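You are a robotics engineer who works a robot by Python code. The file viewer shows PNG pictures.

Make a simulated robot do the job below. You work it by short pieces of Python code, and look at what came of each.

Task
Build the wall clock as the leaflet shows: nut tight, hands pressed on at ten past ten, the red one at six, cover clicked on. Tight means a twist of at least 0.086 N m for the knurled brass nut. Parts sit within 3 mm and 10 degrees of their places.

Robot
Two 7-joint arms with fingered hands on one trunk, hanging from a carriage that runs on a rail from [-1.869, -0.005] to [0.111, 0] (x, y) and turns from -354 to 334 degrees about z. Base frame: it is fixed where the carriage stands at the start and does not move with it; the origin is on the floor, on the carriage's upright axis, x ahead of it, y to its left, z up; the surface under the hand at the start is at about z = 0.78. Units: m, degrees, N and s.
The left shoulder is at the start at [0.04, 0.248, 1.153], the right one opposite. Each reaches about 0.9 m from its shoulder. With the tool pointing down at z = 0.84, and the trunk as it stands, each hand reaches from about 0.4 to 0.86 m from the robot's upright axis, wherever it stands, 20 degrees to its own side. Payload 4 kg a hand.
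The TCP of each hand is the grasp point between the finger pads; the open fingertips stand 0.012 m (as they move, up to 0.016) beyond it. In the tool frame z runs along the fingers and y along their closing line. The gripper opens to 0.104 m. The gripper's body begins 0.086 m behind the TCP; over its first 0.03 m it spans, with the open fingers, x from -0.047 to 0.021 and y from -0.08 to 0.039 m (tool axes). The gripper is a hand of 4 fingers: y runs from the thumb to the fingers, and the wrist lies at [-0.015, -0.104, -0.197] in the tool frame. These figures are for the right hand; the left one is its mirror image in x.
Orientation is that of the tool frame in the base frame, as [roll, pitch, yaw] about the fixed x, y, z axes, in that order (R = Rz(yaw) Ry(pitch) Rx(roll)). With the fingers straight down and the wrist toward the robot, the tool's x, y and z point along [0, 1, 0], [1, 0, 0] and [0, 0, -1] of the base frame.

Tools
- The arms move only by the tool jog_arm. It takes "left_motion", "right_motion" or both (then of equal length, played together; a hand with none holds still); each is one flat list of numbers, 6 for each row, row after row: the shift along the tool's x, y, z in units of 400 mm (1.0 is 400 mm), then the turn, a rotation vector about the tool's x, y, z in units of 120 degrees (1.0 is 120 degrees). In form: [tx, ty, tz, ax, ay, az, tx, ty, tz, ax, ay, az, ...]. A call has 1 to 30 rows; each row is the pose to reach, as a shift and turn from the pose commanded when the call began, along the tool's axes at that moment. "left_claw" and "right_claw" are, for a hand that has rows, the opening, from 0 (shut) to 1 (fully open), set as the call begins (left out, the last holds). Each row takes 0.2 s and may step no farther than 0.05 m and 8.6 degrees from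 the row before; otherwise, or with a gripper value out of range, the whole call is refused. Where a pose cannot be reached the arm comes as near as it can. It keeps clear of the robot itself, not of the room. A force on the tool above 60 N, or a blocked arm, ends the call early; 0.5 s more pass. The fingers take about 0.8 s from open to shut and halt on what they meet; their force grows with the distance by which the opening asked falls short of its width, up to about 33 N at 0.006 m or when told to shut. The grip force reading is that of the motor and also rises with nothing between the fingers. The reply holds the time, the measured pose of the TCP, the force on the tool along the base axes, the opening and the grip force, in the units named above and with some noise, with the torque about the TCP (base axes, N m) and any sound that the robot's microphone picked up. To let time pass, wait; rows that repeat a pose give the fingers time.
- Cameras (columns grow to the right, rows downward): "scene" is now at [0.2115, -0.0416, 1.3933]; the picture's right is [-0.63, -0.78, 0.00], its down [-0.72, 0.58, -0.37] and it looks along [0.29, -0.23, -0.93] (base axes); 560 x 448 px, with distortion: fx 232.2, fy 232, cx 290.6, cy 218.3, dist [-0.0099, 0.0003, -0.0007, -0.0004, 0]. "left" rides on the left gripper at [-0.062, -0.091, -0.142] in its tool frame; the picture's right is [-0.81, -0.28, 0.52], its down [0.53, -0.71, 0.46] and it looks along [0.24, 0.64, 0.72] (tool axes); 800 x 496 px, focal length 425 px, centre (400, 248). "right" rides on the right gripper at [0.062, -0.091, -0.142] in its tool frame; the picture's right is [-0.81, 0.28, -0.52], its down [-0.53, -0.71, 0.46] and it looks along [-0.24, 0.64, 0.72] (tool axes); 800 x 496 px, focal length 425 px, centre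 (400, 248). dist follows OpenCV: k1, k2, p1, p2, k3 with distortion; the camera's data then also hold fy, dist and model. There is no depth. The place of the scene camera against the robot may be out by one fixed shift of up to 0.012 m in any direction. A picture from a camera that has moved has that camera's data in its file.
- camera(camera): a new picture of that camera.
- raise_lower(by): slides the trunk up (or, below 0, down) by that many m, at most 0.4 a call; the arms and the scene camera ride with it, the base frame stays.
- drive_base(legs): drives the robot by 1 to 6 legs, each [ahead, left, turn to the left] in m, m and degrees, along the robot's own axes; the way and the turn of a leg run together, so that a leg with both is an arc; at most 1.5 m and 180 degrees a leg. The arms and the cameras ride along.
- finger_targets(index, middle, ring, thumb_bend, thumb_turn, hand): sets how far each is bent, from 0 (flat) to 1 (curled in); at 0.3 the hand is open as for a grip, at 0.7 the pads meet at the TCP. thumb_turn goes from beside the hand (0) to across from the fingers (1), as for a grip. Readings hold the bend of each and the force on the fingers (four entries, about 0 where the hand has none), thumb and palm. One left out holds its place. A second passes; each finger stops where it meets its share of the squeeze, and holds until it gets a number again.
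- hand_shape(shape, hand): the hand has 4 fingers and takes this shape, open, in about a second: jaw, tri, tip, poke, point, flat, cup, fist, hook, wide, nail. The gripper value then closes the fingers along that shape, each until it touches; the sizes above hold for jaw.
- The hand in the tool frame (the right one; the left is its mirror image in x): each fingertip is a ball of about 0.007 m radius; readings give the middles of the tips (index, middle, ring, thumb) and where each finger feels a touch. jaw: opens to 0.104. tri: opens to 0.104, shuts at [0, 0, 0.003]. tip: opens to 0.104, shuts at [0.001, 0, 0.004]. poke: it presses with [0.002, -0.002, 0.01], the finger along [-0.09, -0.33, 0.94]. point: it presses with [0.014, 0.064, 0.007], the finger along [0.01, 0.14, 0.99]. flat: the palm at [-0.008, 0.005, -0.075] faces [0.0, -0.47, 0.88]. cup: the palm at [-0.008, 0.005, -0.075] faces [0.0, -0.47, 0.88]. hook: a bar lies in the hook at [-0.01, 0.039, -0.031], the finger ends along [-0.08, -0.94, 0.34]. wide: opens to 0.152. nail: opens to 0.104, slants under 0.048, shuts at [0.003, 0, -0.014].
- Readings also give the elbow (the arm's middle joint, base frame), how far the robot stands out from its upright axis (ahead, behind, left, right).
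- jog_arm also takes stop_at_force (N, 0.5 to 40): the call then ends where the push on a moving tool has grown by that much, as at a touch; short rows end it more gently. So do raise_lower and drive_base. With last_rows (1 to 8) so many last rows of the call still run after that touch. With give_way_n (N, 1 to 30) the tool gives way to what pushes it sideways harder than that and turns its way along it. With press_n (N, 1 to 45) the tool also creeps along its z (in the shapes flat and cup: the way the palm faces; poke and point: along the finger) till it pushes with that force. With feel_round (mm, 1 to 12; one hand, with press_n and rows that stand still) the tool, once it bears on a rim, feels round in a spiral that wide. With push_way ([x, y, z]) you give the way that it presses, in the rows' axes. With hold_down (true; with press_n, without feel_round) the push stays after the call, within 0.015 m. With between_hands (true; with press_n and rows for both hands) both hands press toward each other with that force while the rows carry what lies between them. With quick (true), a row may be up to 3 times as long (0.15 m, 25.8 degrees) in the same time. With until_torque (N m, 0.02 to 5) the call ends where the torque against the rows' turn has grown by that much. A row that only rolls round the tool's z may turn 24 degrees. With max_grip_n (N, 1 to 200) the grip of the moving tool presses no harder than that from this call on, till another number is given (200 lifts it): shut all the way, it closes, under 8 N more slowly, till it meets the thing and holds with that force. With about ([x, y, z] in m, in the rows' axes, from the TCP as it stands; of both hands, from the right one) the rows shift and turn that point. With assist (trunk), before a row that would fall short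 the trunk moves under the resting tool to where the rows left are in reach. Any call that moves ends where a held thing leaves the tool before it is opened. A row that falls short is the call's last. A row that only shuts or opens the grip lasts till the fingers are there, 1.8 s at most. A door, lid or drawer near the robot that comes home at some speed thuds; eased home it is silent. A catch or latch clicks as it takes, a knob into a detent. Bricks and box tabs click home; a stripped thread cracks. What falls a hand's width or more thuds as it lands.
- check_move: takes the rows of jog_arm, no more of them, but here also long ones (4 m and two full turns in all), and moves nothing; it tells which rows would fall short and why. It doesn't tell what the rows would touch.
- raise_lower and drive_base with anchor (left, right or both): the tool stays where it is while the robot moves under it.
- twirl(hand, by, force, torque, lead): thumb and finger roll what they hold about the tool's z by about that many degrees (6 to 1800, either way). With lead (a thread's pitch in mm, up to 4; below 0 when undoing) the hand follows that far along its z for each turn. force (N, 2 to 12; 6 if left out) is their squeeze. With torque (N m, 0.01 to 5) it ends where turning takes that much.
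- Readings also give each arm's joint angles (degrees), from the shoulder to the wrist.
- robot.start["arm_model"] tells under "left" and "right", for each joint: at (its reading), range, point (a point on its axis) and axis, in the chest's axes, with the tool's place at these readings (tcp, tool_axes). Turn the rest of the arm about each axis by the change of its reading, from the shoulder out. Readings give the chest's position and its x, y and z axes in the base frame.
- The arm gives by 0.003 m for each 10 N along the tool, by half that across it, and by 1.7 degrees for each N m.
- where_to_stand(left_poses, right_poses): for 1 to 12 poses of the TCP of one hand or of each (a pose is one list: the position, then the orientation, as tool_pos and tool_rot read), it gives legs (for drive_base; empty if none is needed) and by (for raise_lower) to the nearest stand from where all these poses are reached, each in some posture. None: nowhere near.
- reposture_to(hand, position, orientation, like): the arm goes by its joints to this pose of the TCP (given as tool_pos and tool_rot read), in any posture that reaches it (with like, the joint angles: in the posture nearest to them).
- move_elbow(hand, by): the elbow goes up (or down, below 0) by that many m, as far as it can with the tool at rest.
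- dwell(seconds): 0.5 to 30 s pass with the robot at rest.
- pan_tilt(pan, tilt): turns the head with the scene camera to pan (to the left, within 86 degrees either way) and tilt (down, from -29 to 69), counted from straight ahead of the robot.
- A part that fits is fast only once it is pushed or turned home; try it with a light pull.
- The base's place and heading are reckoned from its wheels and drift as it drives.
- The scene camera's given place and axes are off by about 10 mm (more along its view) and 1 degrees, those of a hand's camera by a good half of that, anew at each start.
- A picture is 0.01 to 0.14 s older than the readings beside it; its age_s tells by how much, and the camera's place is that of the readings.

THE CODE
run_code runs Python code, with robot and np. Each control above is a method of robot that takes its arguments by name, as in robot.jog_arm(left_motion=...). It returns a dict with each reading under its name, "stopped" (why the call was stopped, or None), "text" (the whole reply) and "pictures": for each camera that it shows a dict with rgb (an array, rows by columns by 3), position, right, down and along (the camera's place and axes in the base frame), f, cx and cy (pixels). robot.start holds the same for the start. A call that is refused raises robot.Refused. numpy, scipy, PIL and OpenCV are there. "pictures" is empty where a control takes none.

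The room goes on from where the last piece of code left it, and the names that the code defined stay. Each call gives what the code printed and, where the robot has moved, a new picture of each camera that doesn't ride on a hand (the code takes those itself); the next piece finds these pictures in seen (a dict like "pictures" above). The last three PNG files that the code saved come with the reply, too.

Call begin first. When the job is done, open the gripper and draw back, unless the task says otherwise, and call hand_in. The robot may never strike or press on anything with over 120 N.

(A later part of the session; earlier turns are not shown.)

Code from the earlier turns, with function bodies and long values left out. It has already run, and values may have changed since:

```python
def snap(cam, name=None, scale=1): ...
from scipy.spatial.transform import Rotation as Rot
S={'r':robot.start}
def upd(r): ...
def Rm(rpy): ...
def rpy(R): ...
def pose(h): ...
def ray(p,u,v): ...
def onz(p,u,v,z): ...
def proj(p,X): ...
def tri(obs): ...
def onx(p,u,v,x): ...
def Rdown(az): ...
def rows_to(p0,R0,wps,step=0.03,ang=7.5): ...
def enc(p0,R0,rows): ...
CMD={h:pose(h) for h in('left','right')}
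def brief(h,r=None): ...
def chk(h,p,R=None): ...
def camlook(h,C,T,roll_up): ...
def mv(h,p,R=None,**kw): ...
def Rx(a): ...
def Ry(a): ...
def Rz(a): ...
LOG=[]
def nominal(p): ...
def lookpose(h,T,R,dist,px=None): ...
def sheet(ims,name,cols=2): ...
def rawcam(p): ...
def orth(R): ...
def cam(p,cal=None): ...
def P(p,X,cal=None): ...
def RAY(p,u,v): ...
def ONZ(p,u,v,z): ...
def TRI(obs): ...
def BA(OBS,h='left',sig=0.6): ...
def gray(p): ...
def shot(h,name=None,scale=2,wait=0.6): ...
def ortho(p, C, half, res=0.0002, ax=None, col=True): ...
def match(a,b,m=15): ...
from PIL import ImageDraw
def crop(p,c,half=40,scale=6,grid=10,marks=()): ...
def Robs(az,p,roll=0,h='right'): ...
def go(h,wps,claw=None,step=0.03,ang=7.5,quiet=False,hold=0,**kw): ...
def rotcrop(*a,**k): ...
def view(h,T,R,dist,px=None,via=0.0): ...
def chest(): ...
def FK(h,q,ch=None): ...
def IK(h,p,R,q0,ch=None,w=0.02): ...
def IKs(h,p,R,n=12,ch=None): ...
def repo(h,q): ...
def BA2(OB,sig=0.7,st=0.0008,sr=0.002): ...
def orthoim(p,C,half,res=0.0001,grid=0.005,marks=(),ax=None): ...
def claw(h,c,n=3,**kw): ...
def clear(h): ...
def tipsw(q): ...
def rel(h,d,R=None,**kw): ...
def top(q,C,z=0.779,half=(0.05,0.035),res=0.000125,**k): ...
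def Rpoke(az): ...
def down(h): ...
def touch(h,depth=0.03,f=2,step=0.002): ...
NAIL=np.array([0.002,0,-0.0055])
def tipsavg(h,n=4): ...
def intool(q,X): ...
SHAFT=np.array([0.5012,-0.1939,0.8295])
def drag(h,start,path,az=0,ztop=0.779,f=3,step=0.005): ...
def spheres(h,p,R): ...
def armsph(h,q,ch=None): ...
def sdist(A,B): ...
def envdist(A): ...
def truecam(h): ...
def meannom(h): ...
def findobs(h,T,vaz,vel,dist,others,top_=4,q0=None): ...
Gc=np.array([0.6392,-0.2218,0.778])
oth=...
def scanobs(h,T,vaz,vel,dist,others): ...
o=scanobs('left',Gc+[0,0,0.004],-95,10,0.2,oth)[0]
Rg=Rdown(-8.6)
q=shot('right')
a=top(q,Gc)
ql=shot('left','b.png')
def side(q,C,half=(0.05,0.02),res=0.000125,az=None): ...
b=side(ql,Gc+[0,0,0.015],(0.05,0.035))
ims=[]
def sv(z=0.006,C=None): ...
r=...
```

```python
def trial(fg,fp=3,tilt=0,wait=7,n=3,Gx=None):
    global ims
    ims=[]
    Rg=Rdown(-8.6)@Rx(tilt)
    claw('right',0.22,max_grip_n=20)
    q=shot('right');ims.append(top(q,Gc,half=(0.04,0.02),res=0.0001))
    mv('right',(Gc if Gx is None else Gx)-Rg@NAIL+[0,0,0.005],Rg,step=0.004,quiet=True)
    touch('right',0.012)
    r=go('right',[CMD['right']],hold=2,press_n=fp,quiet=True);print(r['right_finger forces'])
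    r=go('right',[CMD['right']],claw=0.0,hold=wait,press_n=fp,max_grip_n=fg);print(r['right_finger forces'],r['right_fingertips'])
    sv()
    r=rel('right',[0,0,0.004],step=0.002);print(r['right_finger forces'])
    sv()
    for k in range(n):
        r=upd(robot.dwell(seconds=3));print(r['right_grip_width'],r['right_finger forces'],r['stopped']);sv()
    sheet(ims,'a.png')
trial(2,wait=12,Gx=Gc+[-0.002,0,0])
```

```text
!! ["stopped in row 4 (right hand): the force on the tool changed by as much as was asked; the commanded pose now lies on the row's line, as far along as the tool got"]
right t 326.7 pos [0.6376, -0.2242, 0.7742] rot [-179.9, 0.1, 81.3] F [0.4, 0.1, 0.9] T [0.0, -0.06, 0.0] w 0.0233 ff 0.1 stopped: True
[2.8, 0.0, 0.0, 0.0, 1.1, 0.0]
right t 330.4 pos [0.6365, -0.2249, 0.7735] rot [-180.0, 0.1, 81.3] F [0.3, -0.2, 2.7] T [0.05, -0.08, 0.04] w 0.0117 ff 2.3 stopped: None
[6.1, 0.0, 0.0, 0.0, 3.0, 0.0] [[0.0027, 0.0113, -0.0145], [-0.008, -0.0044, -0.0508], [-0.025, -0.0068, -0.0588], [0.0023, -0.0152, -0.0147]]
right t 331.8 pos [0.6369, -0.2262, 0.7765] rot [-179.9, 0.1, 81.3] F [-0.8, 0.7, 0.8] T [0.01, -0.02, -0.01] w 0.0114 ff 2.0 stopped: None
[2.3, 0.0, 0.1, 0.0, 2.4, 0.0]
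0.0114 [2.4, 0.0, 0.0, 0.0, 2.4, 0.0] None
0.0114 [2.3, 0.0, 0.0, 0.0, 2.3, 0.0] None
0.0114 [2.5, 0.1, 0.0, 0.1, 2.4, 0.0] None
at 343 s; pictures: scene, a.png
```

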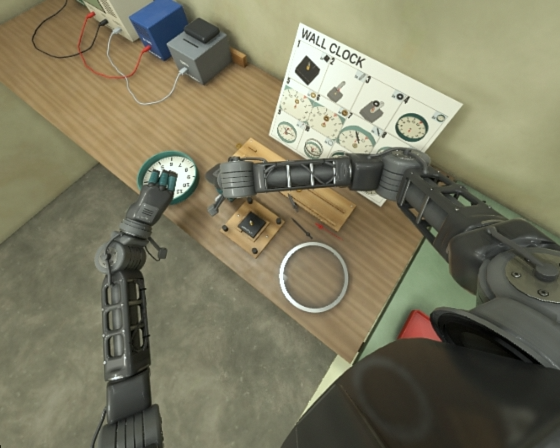

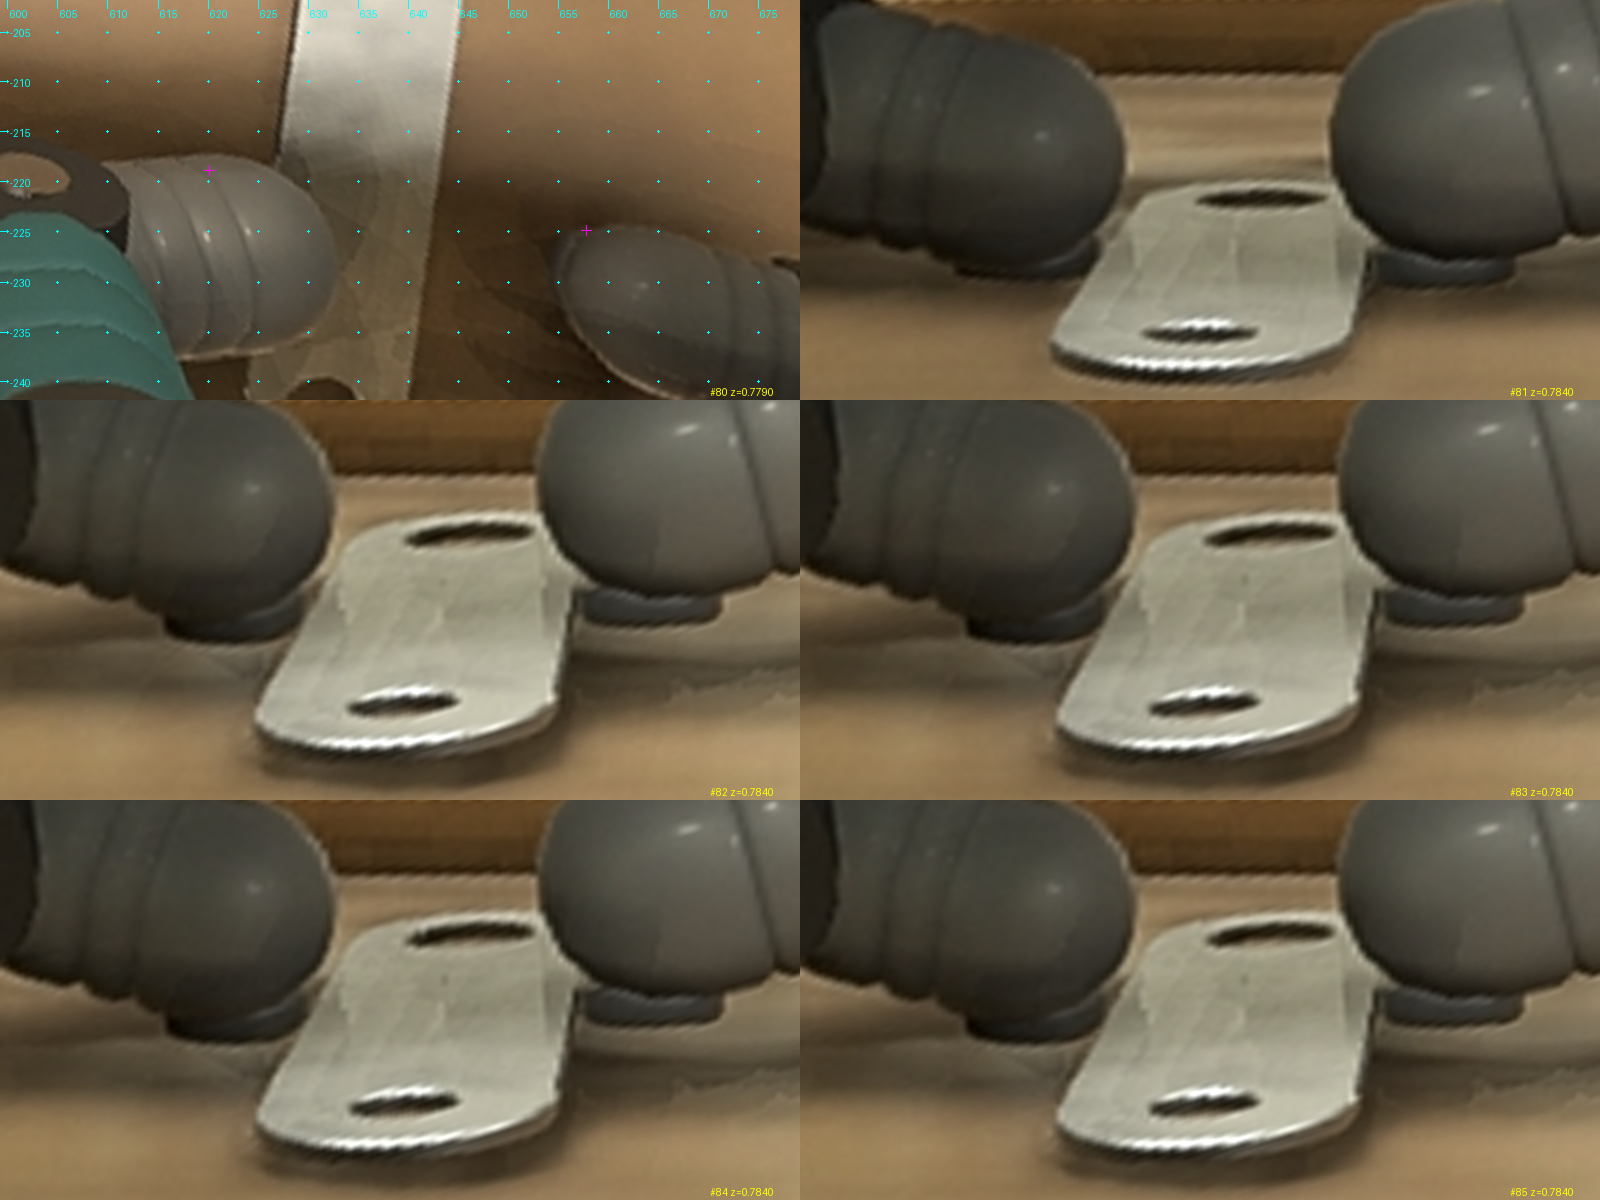

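```python
go('left',[(CMD['left'][0]+[0,0.12,0.0],None),(CMD['left'][0]+[-0.03,0.22,0.05],None)])
p0,R0=CMD['right']
chk('right',p0,Rdown(-75))
go('right',[(p0+[0,0,0.002],Rdown(-75))],ang=4);clear('right')
q=shot('right');a=top(q,Gc,z=0.784)
touch('right',0.01,f=1.5)
claw('right',0.24,max_grip_n=10)
rel('right',[0,0,0.02],step=0.005,quiet=True)
mv('right',[0.64,-0.24,0.83],Rdown(20),quiet=True)
q=shot('right');b=top(q,Gc)
sheet([a,b],'a.png')
```

```text
left t 345.2 pos [0.7062, 0.0685, 0.9301] rot [113.6, -44.4, 25.9] F [0.2, 0.9, -0.8] T [-0.01, -0.02, -0.02] w 0.0089 ff 0.0 stopped: None
every row is in reach
right fingertips at the last pose, as now bent (base frame): [[0.642, -0.234, 0.79], [0.627, -0.221, 0.828], [0.61, -0.223, 0.835], [0.634, -0.208, 0.792]]
  !! ['stopped in row 10 (right hand): the held thing left the tool; the commanded pose is now the measured one']
right t 347.6 pos [0.6366, -0.226, 0.7767] rot [179.8, 0.0, 49.2] F [0.3, -0.2, -0.3] T [-0.01, -0.02, -0.02] w 0.0008 ff 0.0 stopped: stopped in row 10 (right hand): the held thing left the tool; the commanded pose is now the measured one
right q [48.3, 23.0, -64.1, 95.0, 15.3, -95.2, 83.0] elbow [ 0.289 -0.405  0.941] leaflet dist 0.149 min z 0.941
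  !! ["stopped in row 4 (right hand): the force on the tool changed by as much as was asked; the commanded pose now lies on the row's line, as far along as the tool got"]
right t 349.5 pos [0.6374, -0.2258, 0.7743] rot [179.8, 0.0, 49.2] F [-0.5, -0.3, 0.8] T [-0.03, 0.0, 0.0] w 0.0 ff 1.8 stopped: True
at 355 s; pictures: scene, a.png
```

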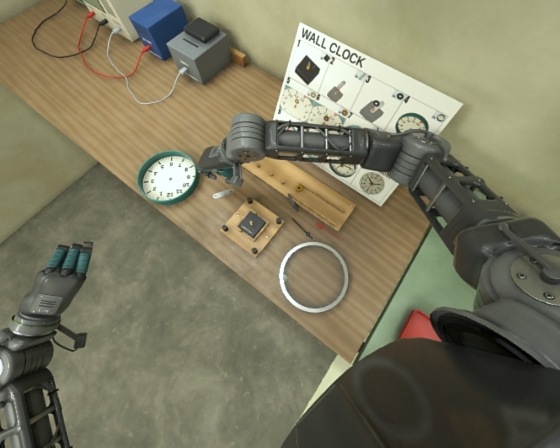

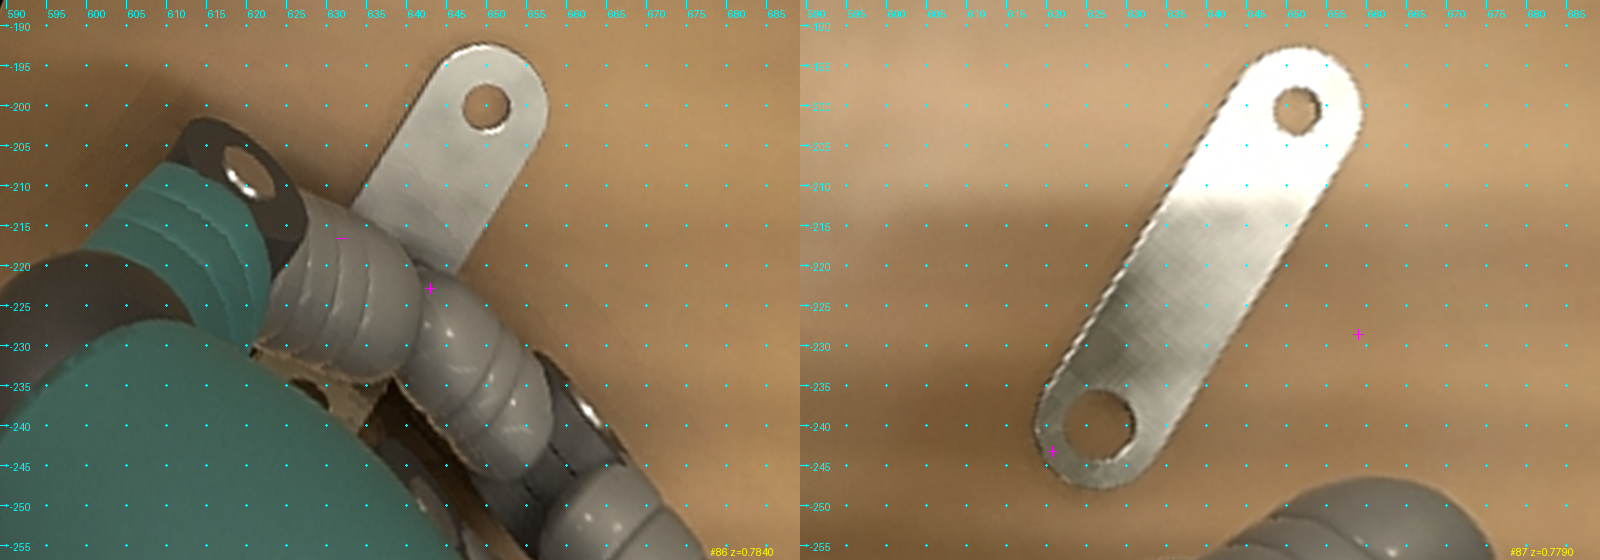

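```python
Gc=np.array([0.639,-0.2203,0.778]);AZ=-32.3
oth=[np.r_[spheres('right',Gc+[0,0,dz],Rdown(AZ)),armsph('right',S['r']['right_joint angles'])] for dz in(0,0.02)]
def pick_obs(h,T,vaz,vel,d,oth,pxs=((690,90),)):
    T=np.array(T);a,e=np.radians([vaz,vel]);dv=np.array([np.cos(e)*np.cos(a),np.cos(e)*np.sin(a),-np.sin(e)]);C=T-dv*d
    c,Rc=truecam(h);out=[]
    for u,v in pxs:
        if h=='right':u=800-u
        dt=Rc@np.array([(u-400)/424.7,(v-248)/424.7,1]);dt/=np.linalg.norm(dt)
        R0=Rot.align_vectors([dv],[dt])[0].as_matrix()
        for roll in range(0,360,5):
            R=Rot.from_rotvec(dv*np.radians(roll)).as_matrix()@R0;p=C-R@c;A=spheres(h,p,R)
            e1,e2=envdist(A),min(sdist(A,o) for o in oth)
            out.append((min(e1,e2),p,R,(u,v),e1,e2))
    out.sort(key=lambda x:-x[0]);x=out[0]
    q,err=IK(h,x[1],x[2],np.array(S['r'][h+'_joint angles']),w=0.3)
    print('env %.3f oth %.3f'%x[4:],x[1].round(3),rpy(x[2]).round(0),'cam',C.round(3),q.round(0),round(err,1));return x[1],x[2]
op=pick_obs('left',Gc+[0,0,0.004],-112,8,0.21,oth)
r=upd(robot.move_elbow(hand='right',by=0.08));print(r['right_elbow'])
Rg=Rdown(AZ)
mv('right',Gc-Rg@NAIL+[0,0,0.015],Rg,step=0.015)
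go('left',[(op[0]+[0,0.1,0.04],op[1]),(op[0],None)])
ims=[];sv();q=shot('right');ims.append(top(q,Gc,half=(0.04,0.02),res=0.0001));sheet(ims,'a.png')
```

```text
env 0.042 oth 0.036 [ 0.74  -0.188  0.889] [109. -53.   7.] cam [ 0.717 -0.027  0.811] [ 56.  18. -65.  49. -13.  61.  15.] 0.0
[0.269, -0.5042, 1.0701]
right t 358.1 pos [0.6375, -0.2198, 0.7903] rot [-179.9, -0.2, 57.9] F [0.0, -0.4, 0.0] T [0.02, -0.02, -0.02] w 0.0248 ff 0.0 stopped: None
left t 360.6 pos [0.7409, -0.1883, 0.8892] rot [108.6, -53.3, 7.4] F [0.3, 0.6, -0.8] T [0.0, -0.02, 0.0] w 0.0089 ff 0.1 stopped: None
at 362 s; pictures: scene, a.png
```

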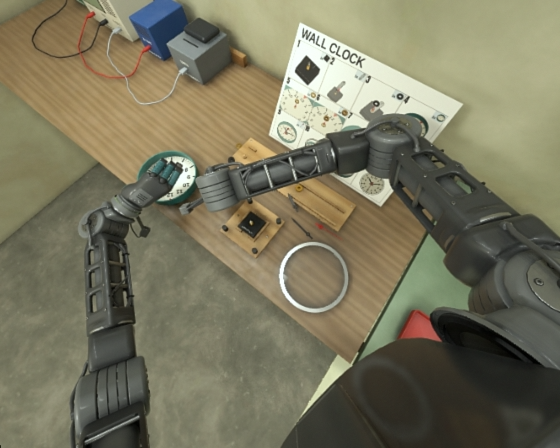

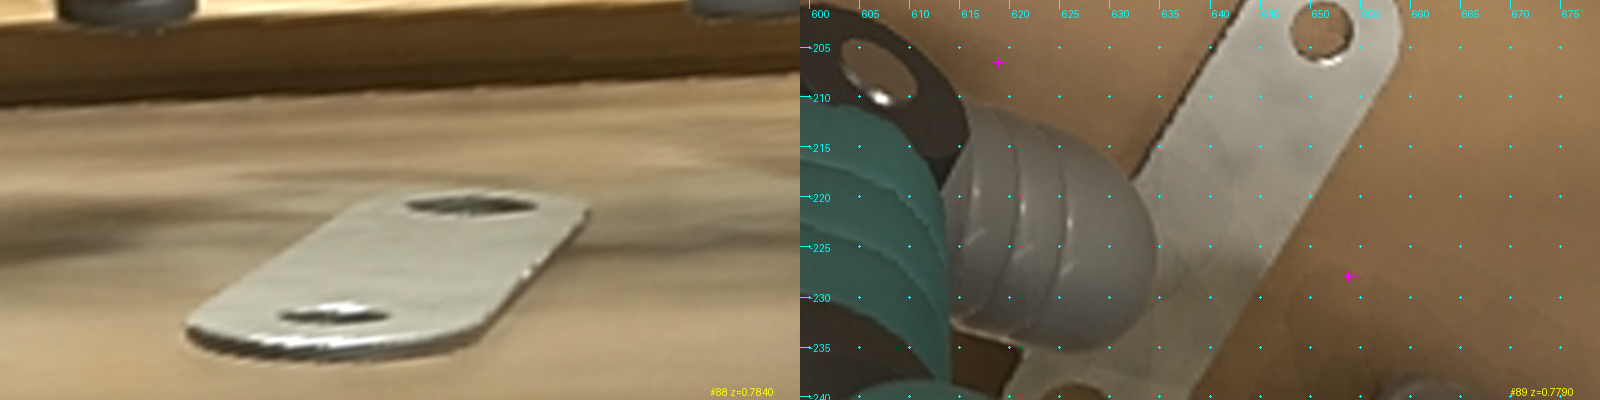

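```python
Gc=np.array([0.6388,-0.2231,0.778])
p0,R0=CMD['right'];Rg=Rdown(AZ)@Rx(-4)
mv('right',p0+[0.0025,-0.0055,-0.010],Rg,step=0.004,quiet=True)
touch('right',0.012)
r=go('right',[CMD['right']],hold=2,press_n=3,quiet=True);print(r['right_finger forces'])
ims=[];sv()
for fg in (3,6,9,13):
    r=go('right',[CMD['right']],claw=0.0,hold=9,press_n=3,max_grip_n=fg);print(r['right_finger forces'],r['right_fingertips'][0],r['right_fingertips'][3])
    sv()
    if r['right_grip_width']<0.009: break
sheet(ims,'a.png')
```

```text
!! ["stopped in row 4 (right hand): the force on the tool changed by as much as was asked; the commanded pose now lies on the row's line, as far along as the tool got"]
right t 364.1 pos [0.6401, -0.2245, 0.775] rot [176.2, 0.0, 57.8] F [-0.4, -0.4, 1.0] T [0.03, 0.04, 0.01] w 0.0249 ff 0.1 stopped: True
[0.0, 0.0, 0.1, 0.0, 3.8, 0.0]
right t 368.3 pos [0.6406, -0.2263, 0.7726] rot [176.2, 0.1, 58.0] F [-0.5, 0.7, 3.1] T [0.0, -0.02, 0.03] w 0.003 ff 3.1 stopped: None
[2.5, 0.1, 0.0, 0.0, 1.5, 0.0] [0.0041, 0.0065, -0.0153] [0.0018, -0.0111, -0.0159]
at 369 s; pictures: scene, a.png
```

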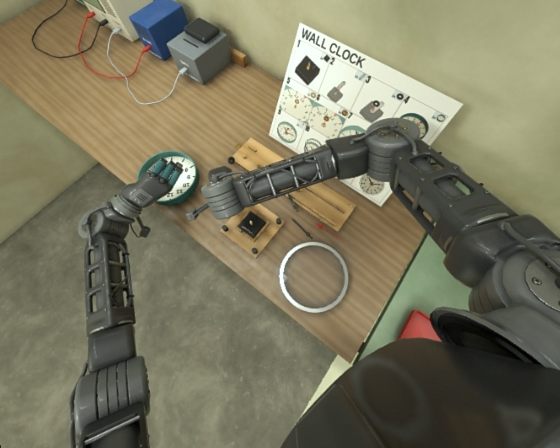

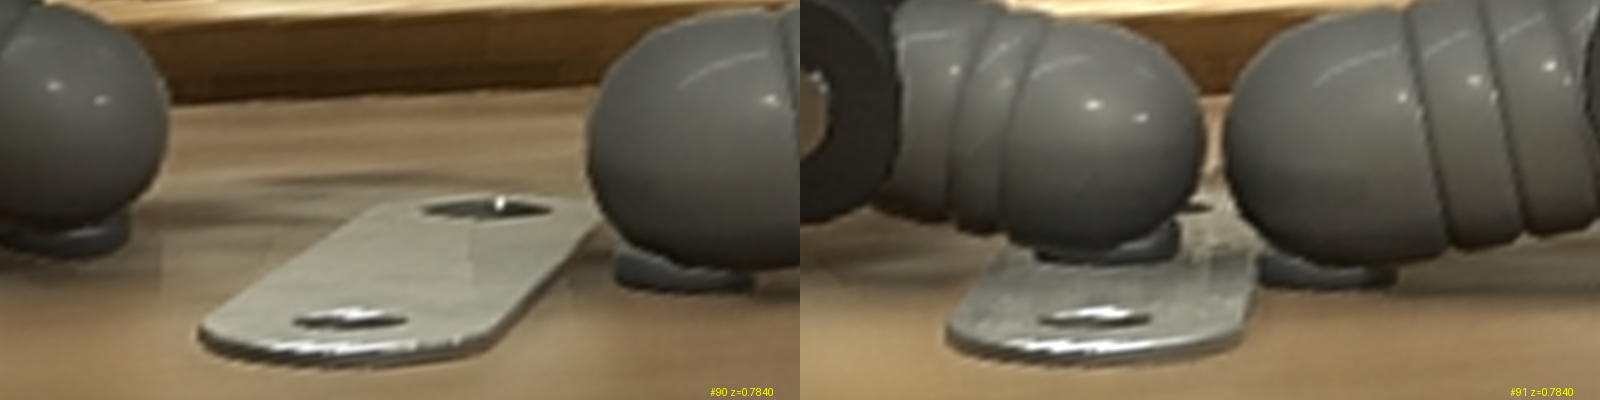

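```python
rel('right',[0,0,0.006],step=0.003,quiet=True)
claw('right',0.24,max_grip_n=10)
q=shot('right');ims=[top(q,Gc,half=(0.04,0.02),res=0.0001)]
Rg=Rdown(AZ+4)
mv('right',CMD['right'][0],Rg,quiet=True)
touch('right',0.012)
r=go('right',[CMD['right']],hold=2,press_n=3,quiet=True);print(r['right_finger forces'])
sv()
for fg in (3,6,9,13):
    r=go('right',[CMD['right']],claw=0.0,hold=9,press_n=3,max_grip_n=fg);print(r['right_finger forces'],r['right_fingertips'][0],r['right_fingertips'][3])
    sv()
    if r['right_grip_width']<0.009: break
sheet(ims,'a.png')
```

```text
!! ['stopped in row 2 (right hand): the held thing left the tool; the commanded pose is now the measured one']
  !! ["stopped in row 4 (right hand): the force on the tool changed by as much as was asked; the commanded pose now lies on the row's line, as far along as the tool got"]
right t 373.9 pos [0.642, -0.2268, 0.7731] rot [-179.8, -0.1, 61.4] F [0.5, 0.1, 1.5] T [-0.02, -0.03, -0.01] w 0.0248 ff 0.1 stopped: True
[3.5, 0.1, 0.1, 0.0, 0.4, 0.1]
right t 378.3 pos [0.6408, -0.2245, 0.7736] rot [-179.9, -0.1, 61.5] F [-0.6, -0.3, 1.9] T [0.0, -0.01, 0.01] w 0.0106 ff 3.0 stopped: None
[6.2, 0.1, 0.0, 0.0, 4.8, 0.0] [0.0031, 0.0117, -0.0139] [0.0022, -0.0154, -0.0143]
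right t 381.1 pos [0.6408, -0.2247, 0.7737] rot [-179.9, -0.1, 61.5] F [0.2, -0.6, 3.3] T [0.03, 0.01, 0.02] w 0.0105 ff 6.0 stopped: None
[7.2, 0.0, 0.0, 0.1, 6.5, 0.1] [0.0031, 0.0117, -0.0139] [0.0033, -0.0153, -0.0138]
right t 383.9 pos [0.6409, -0.2245, 0.7737] rot [-179.9, -0.1, 61.5] F [-0.4, -0.1, 3.2] T [0.01, -0.03, 0.01] w 0.0101 ff 8.8 stopped: None
[11.4, 0.1, 0.0, 0.0, 9.3, 0.0] [0.0027, 0.0124, -0.0129] [0.0033, -0.0153, -0.0138]
right t 386.7 pos [0.641, -0.2246, 0.7738] rot [-179.9, -0.1, 61.4] F [0.0, -1.0, 3.0] T [0.0, 0.0, -0.04] w 0.0102 ff 13.0 stopped: None
[12.5, 0.0, 0.0, 0.0, 11.7, 0.0] [0.0027, 0.0124, -0.0129] [0.0015, -0.0151, -0.0136]
at 387 s; pictures: scene, a.png
```

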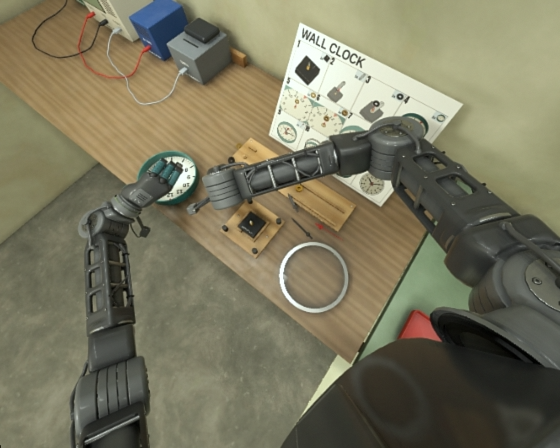

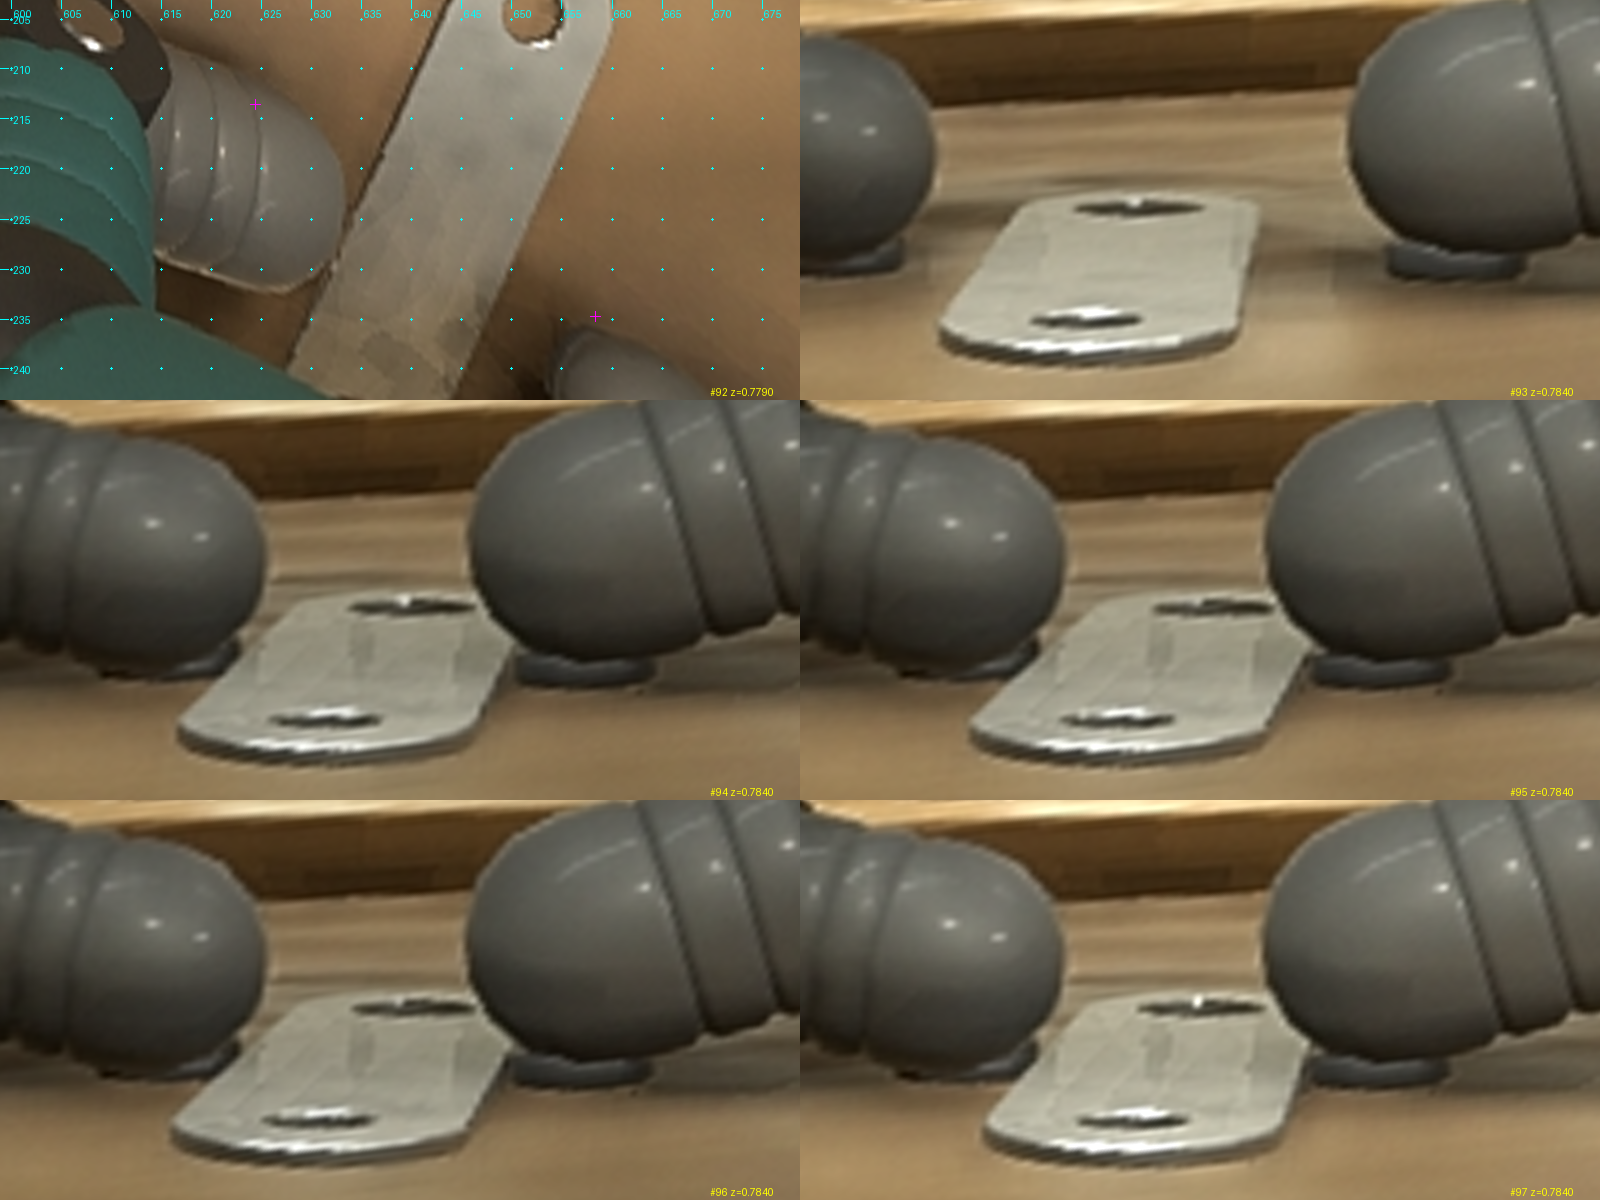

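```python
ims=[]
r=rel('right',[0,0,0.005],step=0.002);print(r['right_finger forces']);sv()
p0,R0=CMD['right']
for k in range(3):
    if S['r']['right_grip_width']<0.008:break
    r=go('right',[(p0+[0.004,0,0.001],Rz(5)@R0),(p0,R0),(p0+[0,0.004,0.001],Rz(5)@R0),(p0,R0)],step=0.002,ang=2.5);print(r['right_finger forces']);sv()
sheet(ims,'a.png')
```

```text
right t 388.3 pos [0.6397, -0.2257, 0.7778] rot [-179.9, -0.1, 61.5] F [0.6, -0.4, -0.3] T [-0.03, -0.02, 0.01] w 0.0098 ff 12.6 stopped: None
[10.7, 0.1, 0.1, 0.1, 10.7, 0.1]
right t 391.7 pos [0.6407, -0.2254, 0.7778] rot [-179.9, 0.1, 61.8] F [-0.1, 0.4, -0.6] T [-0.01, 0.0, 0.01] w 0.0098 ff 12.9 stopped: None
[11.2, 0.1, 0.0, 0.1, 11.2, 0.0]
right t 395.0 pos [0.6401, -0.2268, 0.7779] rot [-179.8, 0.2, 61.9] F [-0.4, -0.3, 0.7] T [0.0, 0.01, 0.02] w 0.0098 ff 12.5 stopped: None
[11.2, 0.0, 0.0, 0.0, 11.2, 0.0]
right t 398.2 pos [0.6407, -0.2257, 0.7769] rot [-179.9, 0.1, 61.9] F [-0.1, -0.1, -0.3] T [0.01, 0.01, -0.01] w 0.0093 ff 13.0 stopped: None
[11.3, 0.1, 0.1, 0.0, 11.4, 0.0]
at 399 s; pictures: scene, a.png
```

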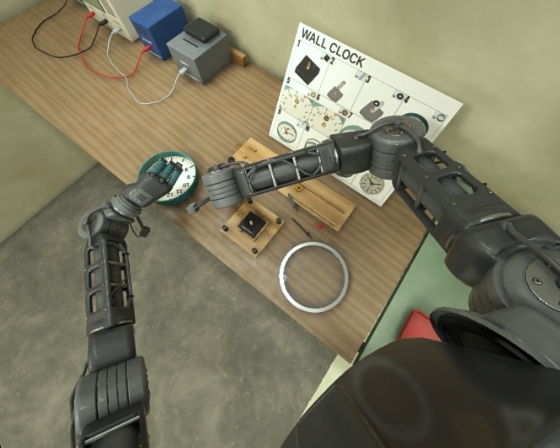

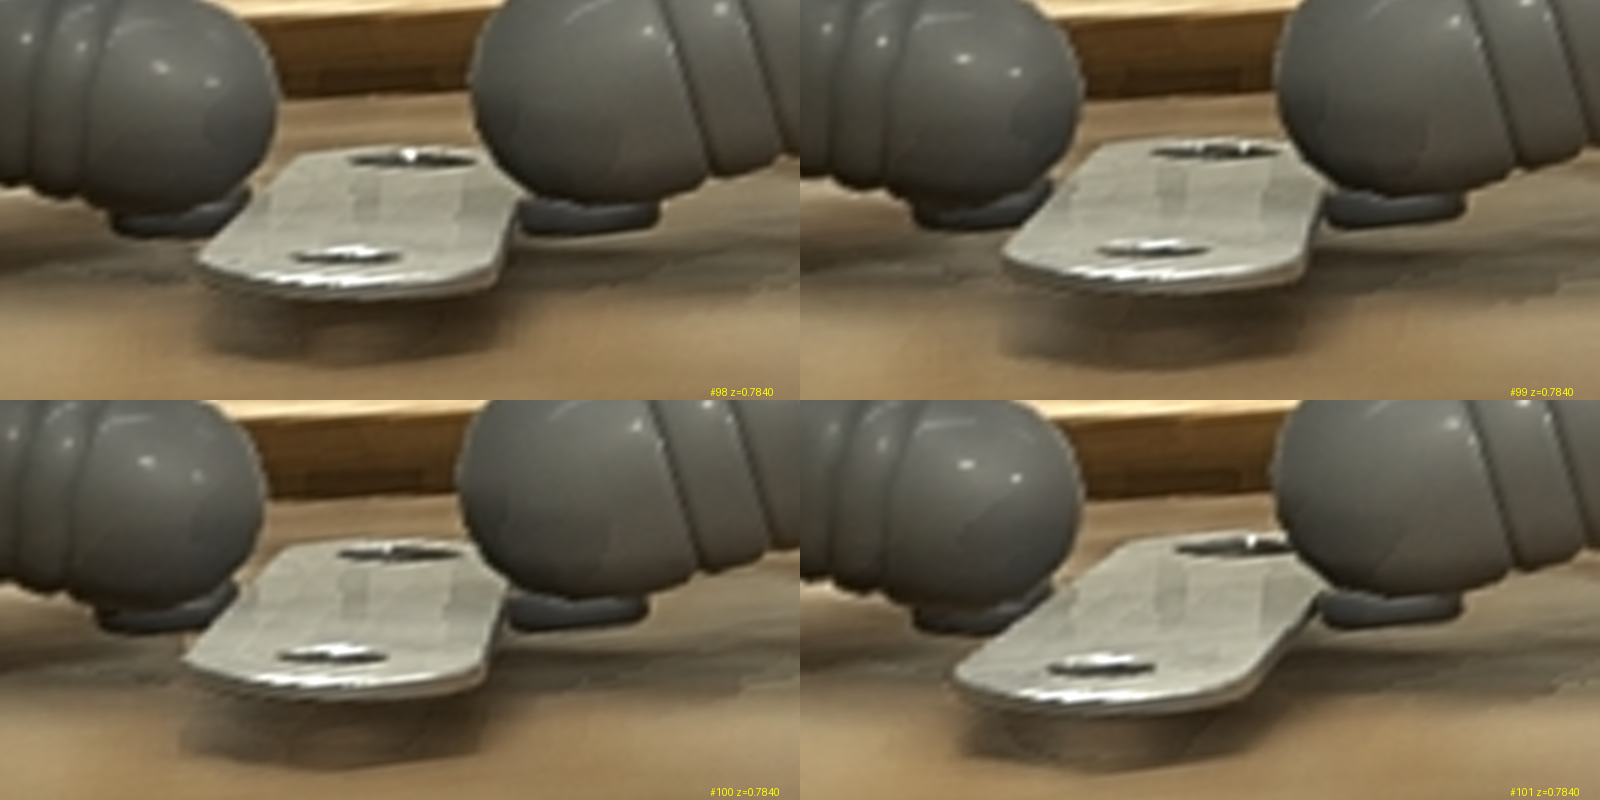

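```python
go('left',[(CMD['left'][0]+[0,0.12,0.02],None),(CMD['left'][0]+[-0.03,0.25,0.05],None)],quiet=True)
p0,R0=CMD['right']
chk('right',p0,Rdown(-80))
go('right',[(p0+[0,0,0.002],R0),(p0+[0,0,0.002],Rdown(-78))],ang=3);clear('right')
q=shot('right');a=top(q,Gc,z=0.785)
touch('right',0.012,f=1.5)
claw('right',0.24)
rel('right',[0,0,0.02],step=0.005,quiet=True)
mv('right',[0.64,-0.24,0.83],Rdown(40),quiet=True)
q=shot('right');b=top(q,Gc)
sheet([a,b],'a.png')
```

```text
every row is in reach
right fingertips at the last pose, as now bent (base frame): [[0.646, -0.237, 0.792], [0.631, -0.225, 0.838], [0.615, -0.226, 0.844], [0.642, -0.21, 0.793]]
  !! ['stopped in row 5 (right hand): the held thing left the tool; the commanded pose is now the measured one']
right t 402.5 pos [0.6407, -0.2261, 0.7787] rot [-179.9, 0.0, 56.8] F [0.6, 0.3, -0.5] T [0.01, 0.02, 0.02] w 0.0001 ff 8.0 stopped: stopped in row 5 (right hand): the held thing left the tool; the commanded pose is now the measured one
right q [65.3, 29.5, -84.4, 96.3, 30.9, -84.3, 89.7] elbow [ 0.312 -0.443  1.015] leaflet dist 0.162 min z 0.976
  !! ["stopped in row 5 (right hand): the force on the tool changed by as much as was asked; the commanded pose now lies on the row's line, as far along as the tool got"]
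right t 404.7 pos [0.6419, -0.2266, 0.7727] rot [-179.9, 0.0, 56.7] F [-0.8, 0.0, -0.2] T [-0.04, -0.01, 0.02] w 0.0001 ff 13.4 stopped: True
at 411 s; pictures: scene, a.png
```

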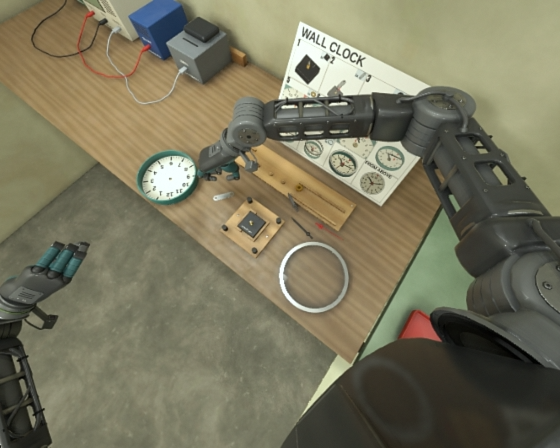

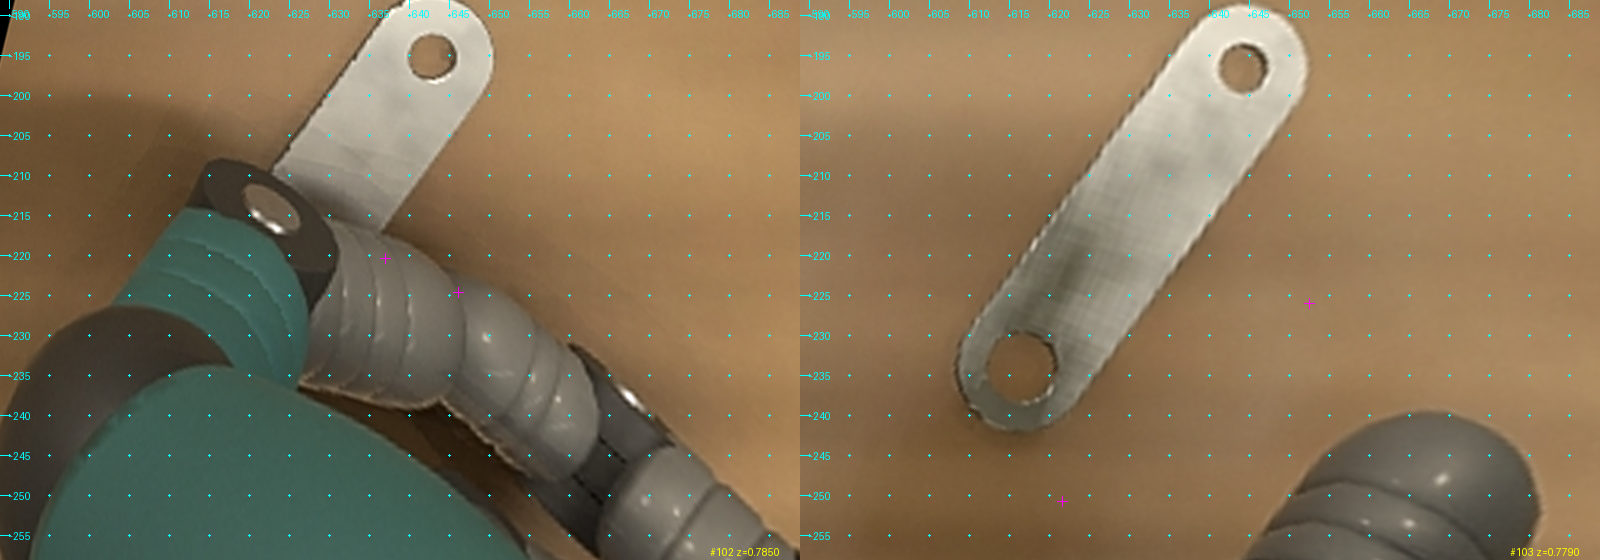

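```python
def nailpick(h,G,az,opening,fg=(3,6),zs=0.778,fix=None,fp=3):
    nl=NAIL*([1,1,1] if h=='right' else [-1,1,1]);Rg=Rdown(az);G=np.array([G[0],G[1],zs])
    if S['r'][h+'_shape']!='nail': upd(robot.hand_shape(shape='nail',hand=h))
    claw(h,opening/0.104,max_grip_n=10)
    if CMD[h][0][2]>zs+0.02 or np.linalg.norm(CMD[h][0][:2]-G[:2])>0.006: mv(h,G-Rg@nl+[0,0,0.03],Rg,step=0.02,quiet=True)
    mv(h,G-Rg@nl+[0,0,0.006],Rg,step=0.008,quiet=True)
    q=shot(h);im=top(q,G)
    touch(h,0.014)
    r=go(h,[CMD[h]],hold=2,press_n=fp,quiet=True);print(r[h+'_finger forces'])
    for f in fg:
        r=go(h,[CMD[h]],claw=0.0,hold=7,press_n=fp,max_grip_n=f,quiet=True);print('w',r[h+'_grip_width'],r[h+'_finger forces'])
    return im
a=nailpick('right',[0.6305,-0.2153],-36.4,0.026,fg=(4,))
p0,R0=CMD['right']
go('right',[(p0+[0.008,0,0],Rdown(-80))],ang=4,press_n=2);clear('right')
claw('right',0.24)
rel('right',[0,0,0.02],step=0.005,quiet=True)
mv('right',[0.65,-0.24,0.83],Rdown(70),quiet=True)
q=shot('right');b=top(q,Gc)
sheet([a,b],'a.png')
```

```text
!! ["stopped in row 5 (right hand): the force on the tool changed by as much as was asked; the commanded pose now lies on the row's line, as far along as the tool got"]
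right t 417.5 pos [0.6285, -0.2174, 0.7737] rot [179.7, -0.1, 53.9] F [-1.1, -0.7, 1.2] T [-0.01, -0.03, 0.01] w 0.0259 ff 0.2 stopped: True
[3.3, 0.1, 0.1, 0.1, 0.2, 0.0]
w 0.012 [6.6, 0.1, 0.0, 0.0, 4.5, 0.1]
right t 423.3 pos [0.6357, -0.2176, 0.7733] rot [179.9, 0.3, 9.8] F [-0.3, -0.4, 2.1] T [-0.06, -0.07, -0.02] w 0.0118 ff 4.8 stopped: None
right q [60.8, 12.6, -76.1, 77.2, 30.2, -111.8, 121.7] elbow [ 0.348 -0.357  0.988] leaflet dist 0.215 min z 0.972
at 432 s; pictures: scene, a.png
```

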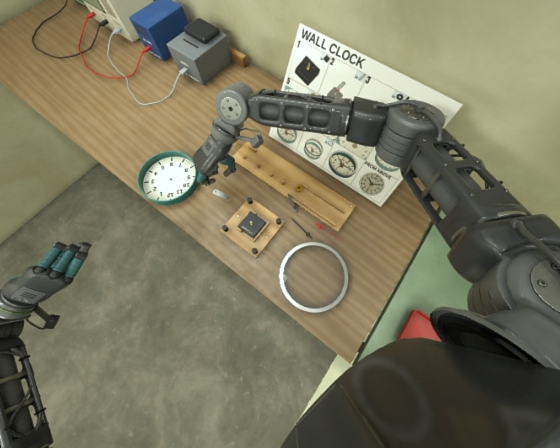

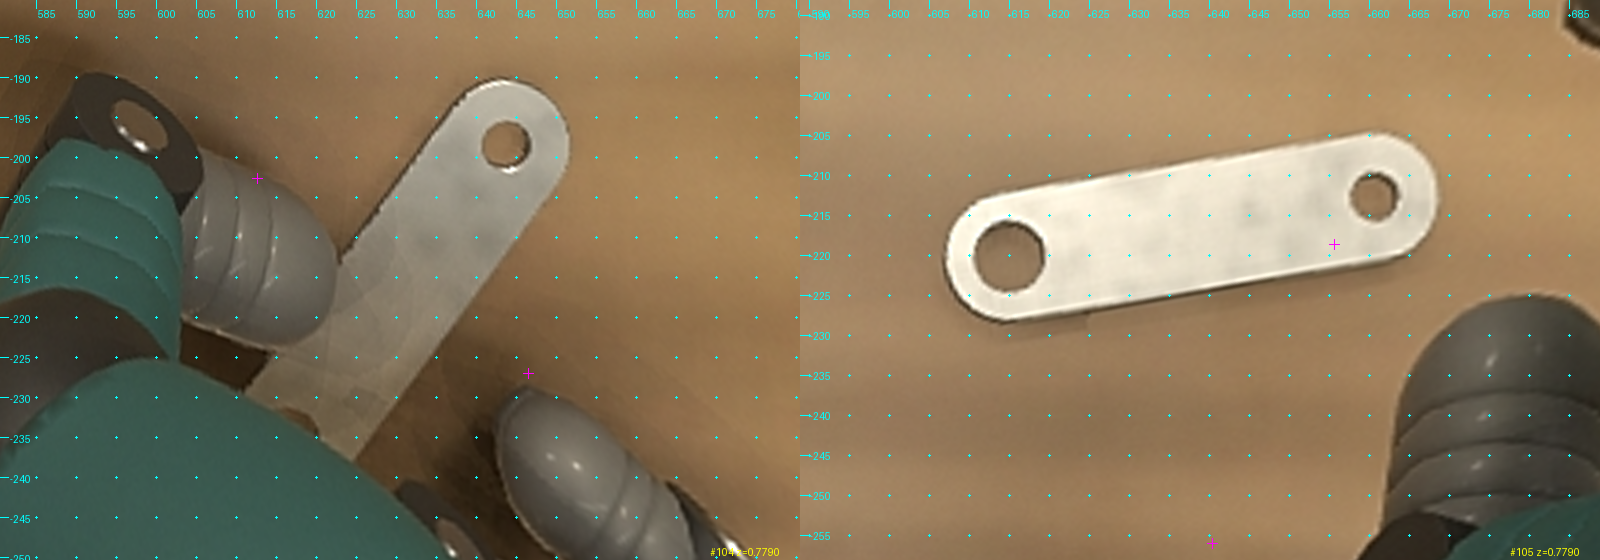

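```python
a=nailpick('right',[0.6385,-0.2163],99.2,0.026,fg=(4,))
p0,R0=CMD['right']
go('right',[(np.array([0.630,-0.220,p0[2]]),Rdown(0))],ang=4,press_n=2);clear('right')
claw('right',0.24)
rel('right',[0,0,0.012],step=0.005,quiet=True)
q=shot('right');b=top(q,Gc)
sheet([a,b],'a.png')
```

```text
!! ["stopped in row 5 (right hand): the force on the tool changed by as much as was asked; the commanded pose now lies on the row's line, as far along as the tool got"]
right t 436.7 pos [0.6419, -0.2164, 0.7737] rot [179.5, 0.0, -171.0] F [0.2, 1.2, 1.6] T [0.05, 0.04, 0.02] w 0.0267 ff 0.1 stopped: True
[2.1, 0.1, 0.0, 0.1, 0.4, 0.0]
w 0.0105 [6.5, 0.0, 0.0, 0.1, 4.7, 0.0]
right t 444.8 pos [0.63, -0.2187, 0.7732] rot [180.0, 0.4, 90.0] F [-0.6, -0.8, 1.7] T [-0.01, -0.03, 0.03] w 0.0098 ff 4.0 stopped: None
right q [57.0, 37.5, -75.8, 101.8, 33.7, -65.1, 54.8] elbow [ 0.269 -0.475  0.994] leaflet dist 0.124 min z 0.971
at 448 s; pictures: scene, a.png
```

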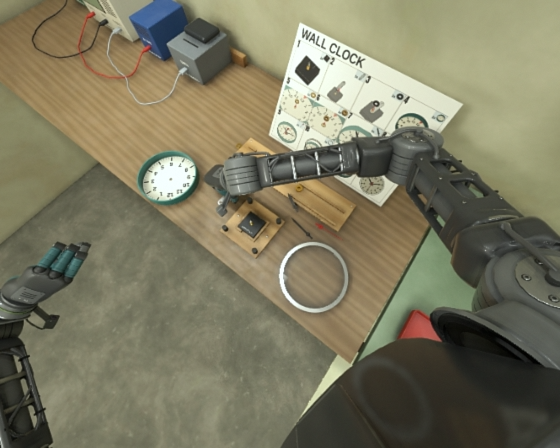

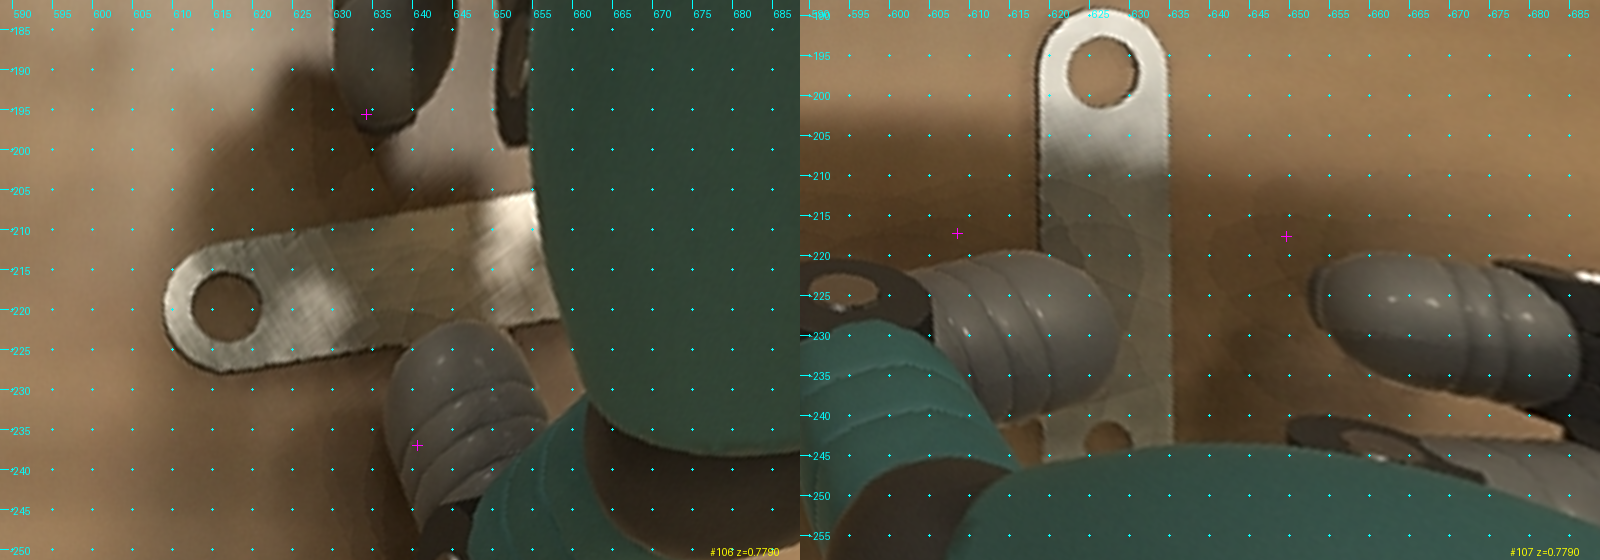

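```python
HOLE=np.array([0.025,-0.002,-0.0055]);Rp=Rdown(0)
def sidez(i,C,half=(0.012,0.018),res=0.00005):
    q=LOG[i] if isinstance(i,int) else i
    im=side(q,np.array(C),half,res);d=ImageDraw.Draw(im)
    for z in np.arange(np.ceil((C[2]-half[1])*500),np.floor((C[2]+half[1])*500)+1)/500:
        v=(C[2]+half[1]-z)/res;d.line([(0,v),(10,v)],fill=(0,255,255));d.text((12,v-5),'%d'%round(z*1000),fill=(0,255,255));d.point([(x,v) for x in range(40,im.width,20)],fill=(0,255,255))
    return im
sheet([sidez(i,[0.5012,-0.1939,0.816]) for i in (35,29,30)],'b.png',3)
p0=CMD['right'][0]
tgt=SHAFT+[0,0,0.006]-Rp@HOLE
go('right',[([p0[0],p0[1],tgt[2]+0.004],Rp),(tgt+[0,0,0.004],None),(tgt,None)],step=0.022);clear('right')
q=shot('right')
crop(q,SHAFT,50,8,marks=[SHAFT,q['tp']+q['tR']@HOLE]).save('a.png');print(P(q,SHAFT),tgt)
```

```text
right t 450.6 pos [0.5015, -0.2212, 0.8311] rot [-179.8, -0.1, 90.2] F [-0.6, 0.1, -0.2] T [0.04, 0.02, 0.0] w 0.0242 ff 0.1 stopped: None
right q [54.8, 53.3, -74.2, 131.1, 33.5, -75.7, 63.8] elbow [ 0.201 -0.529  1.019] leaflet dist 0.104 min z 1.019
[339.636  294.9527] [ 0.5032 -0.2189  0.83  ]
at 451 s; pictures: scene, b.png, a.png
```

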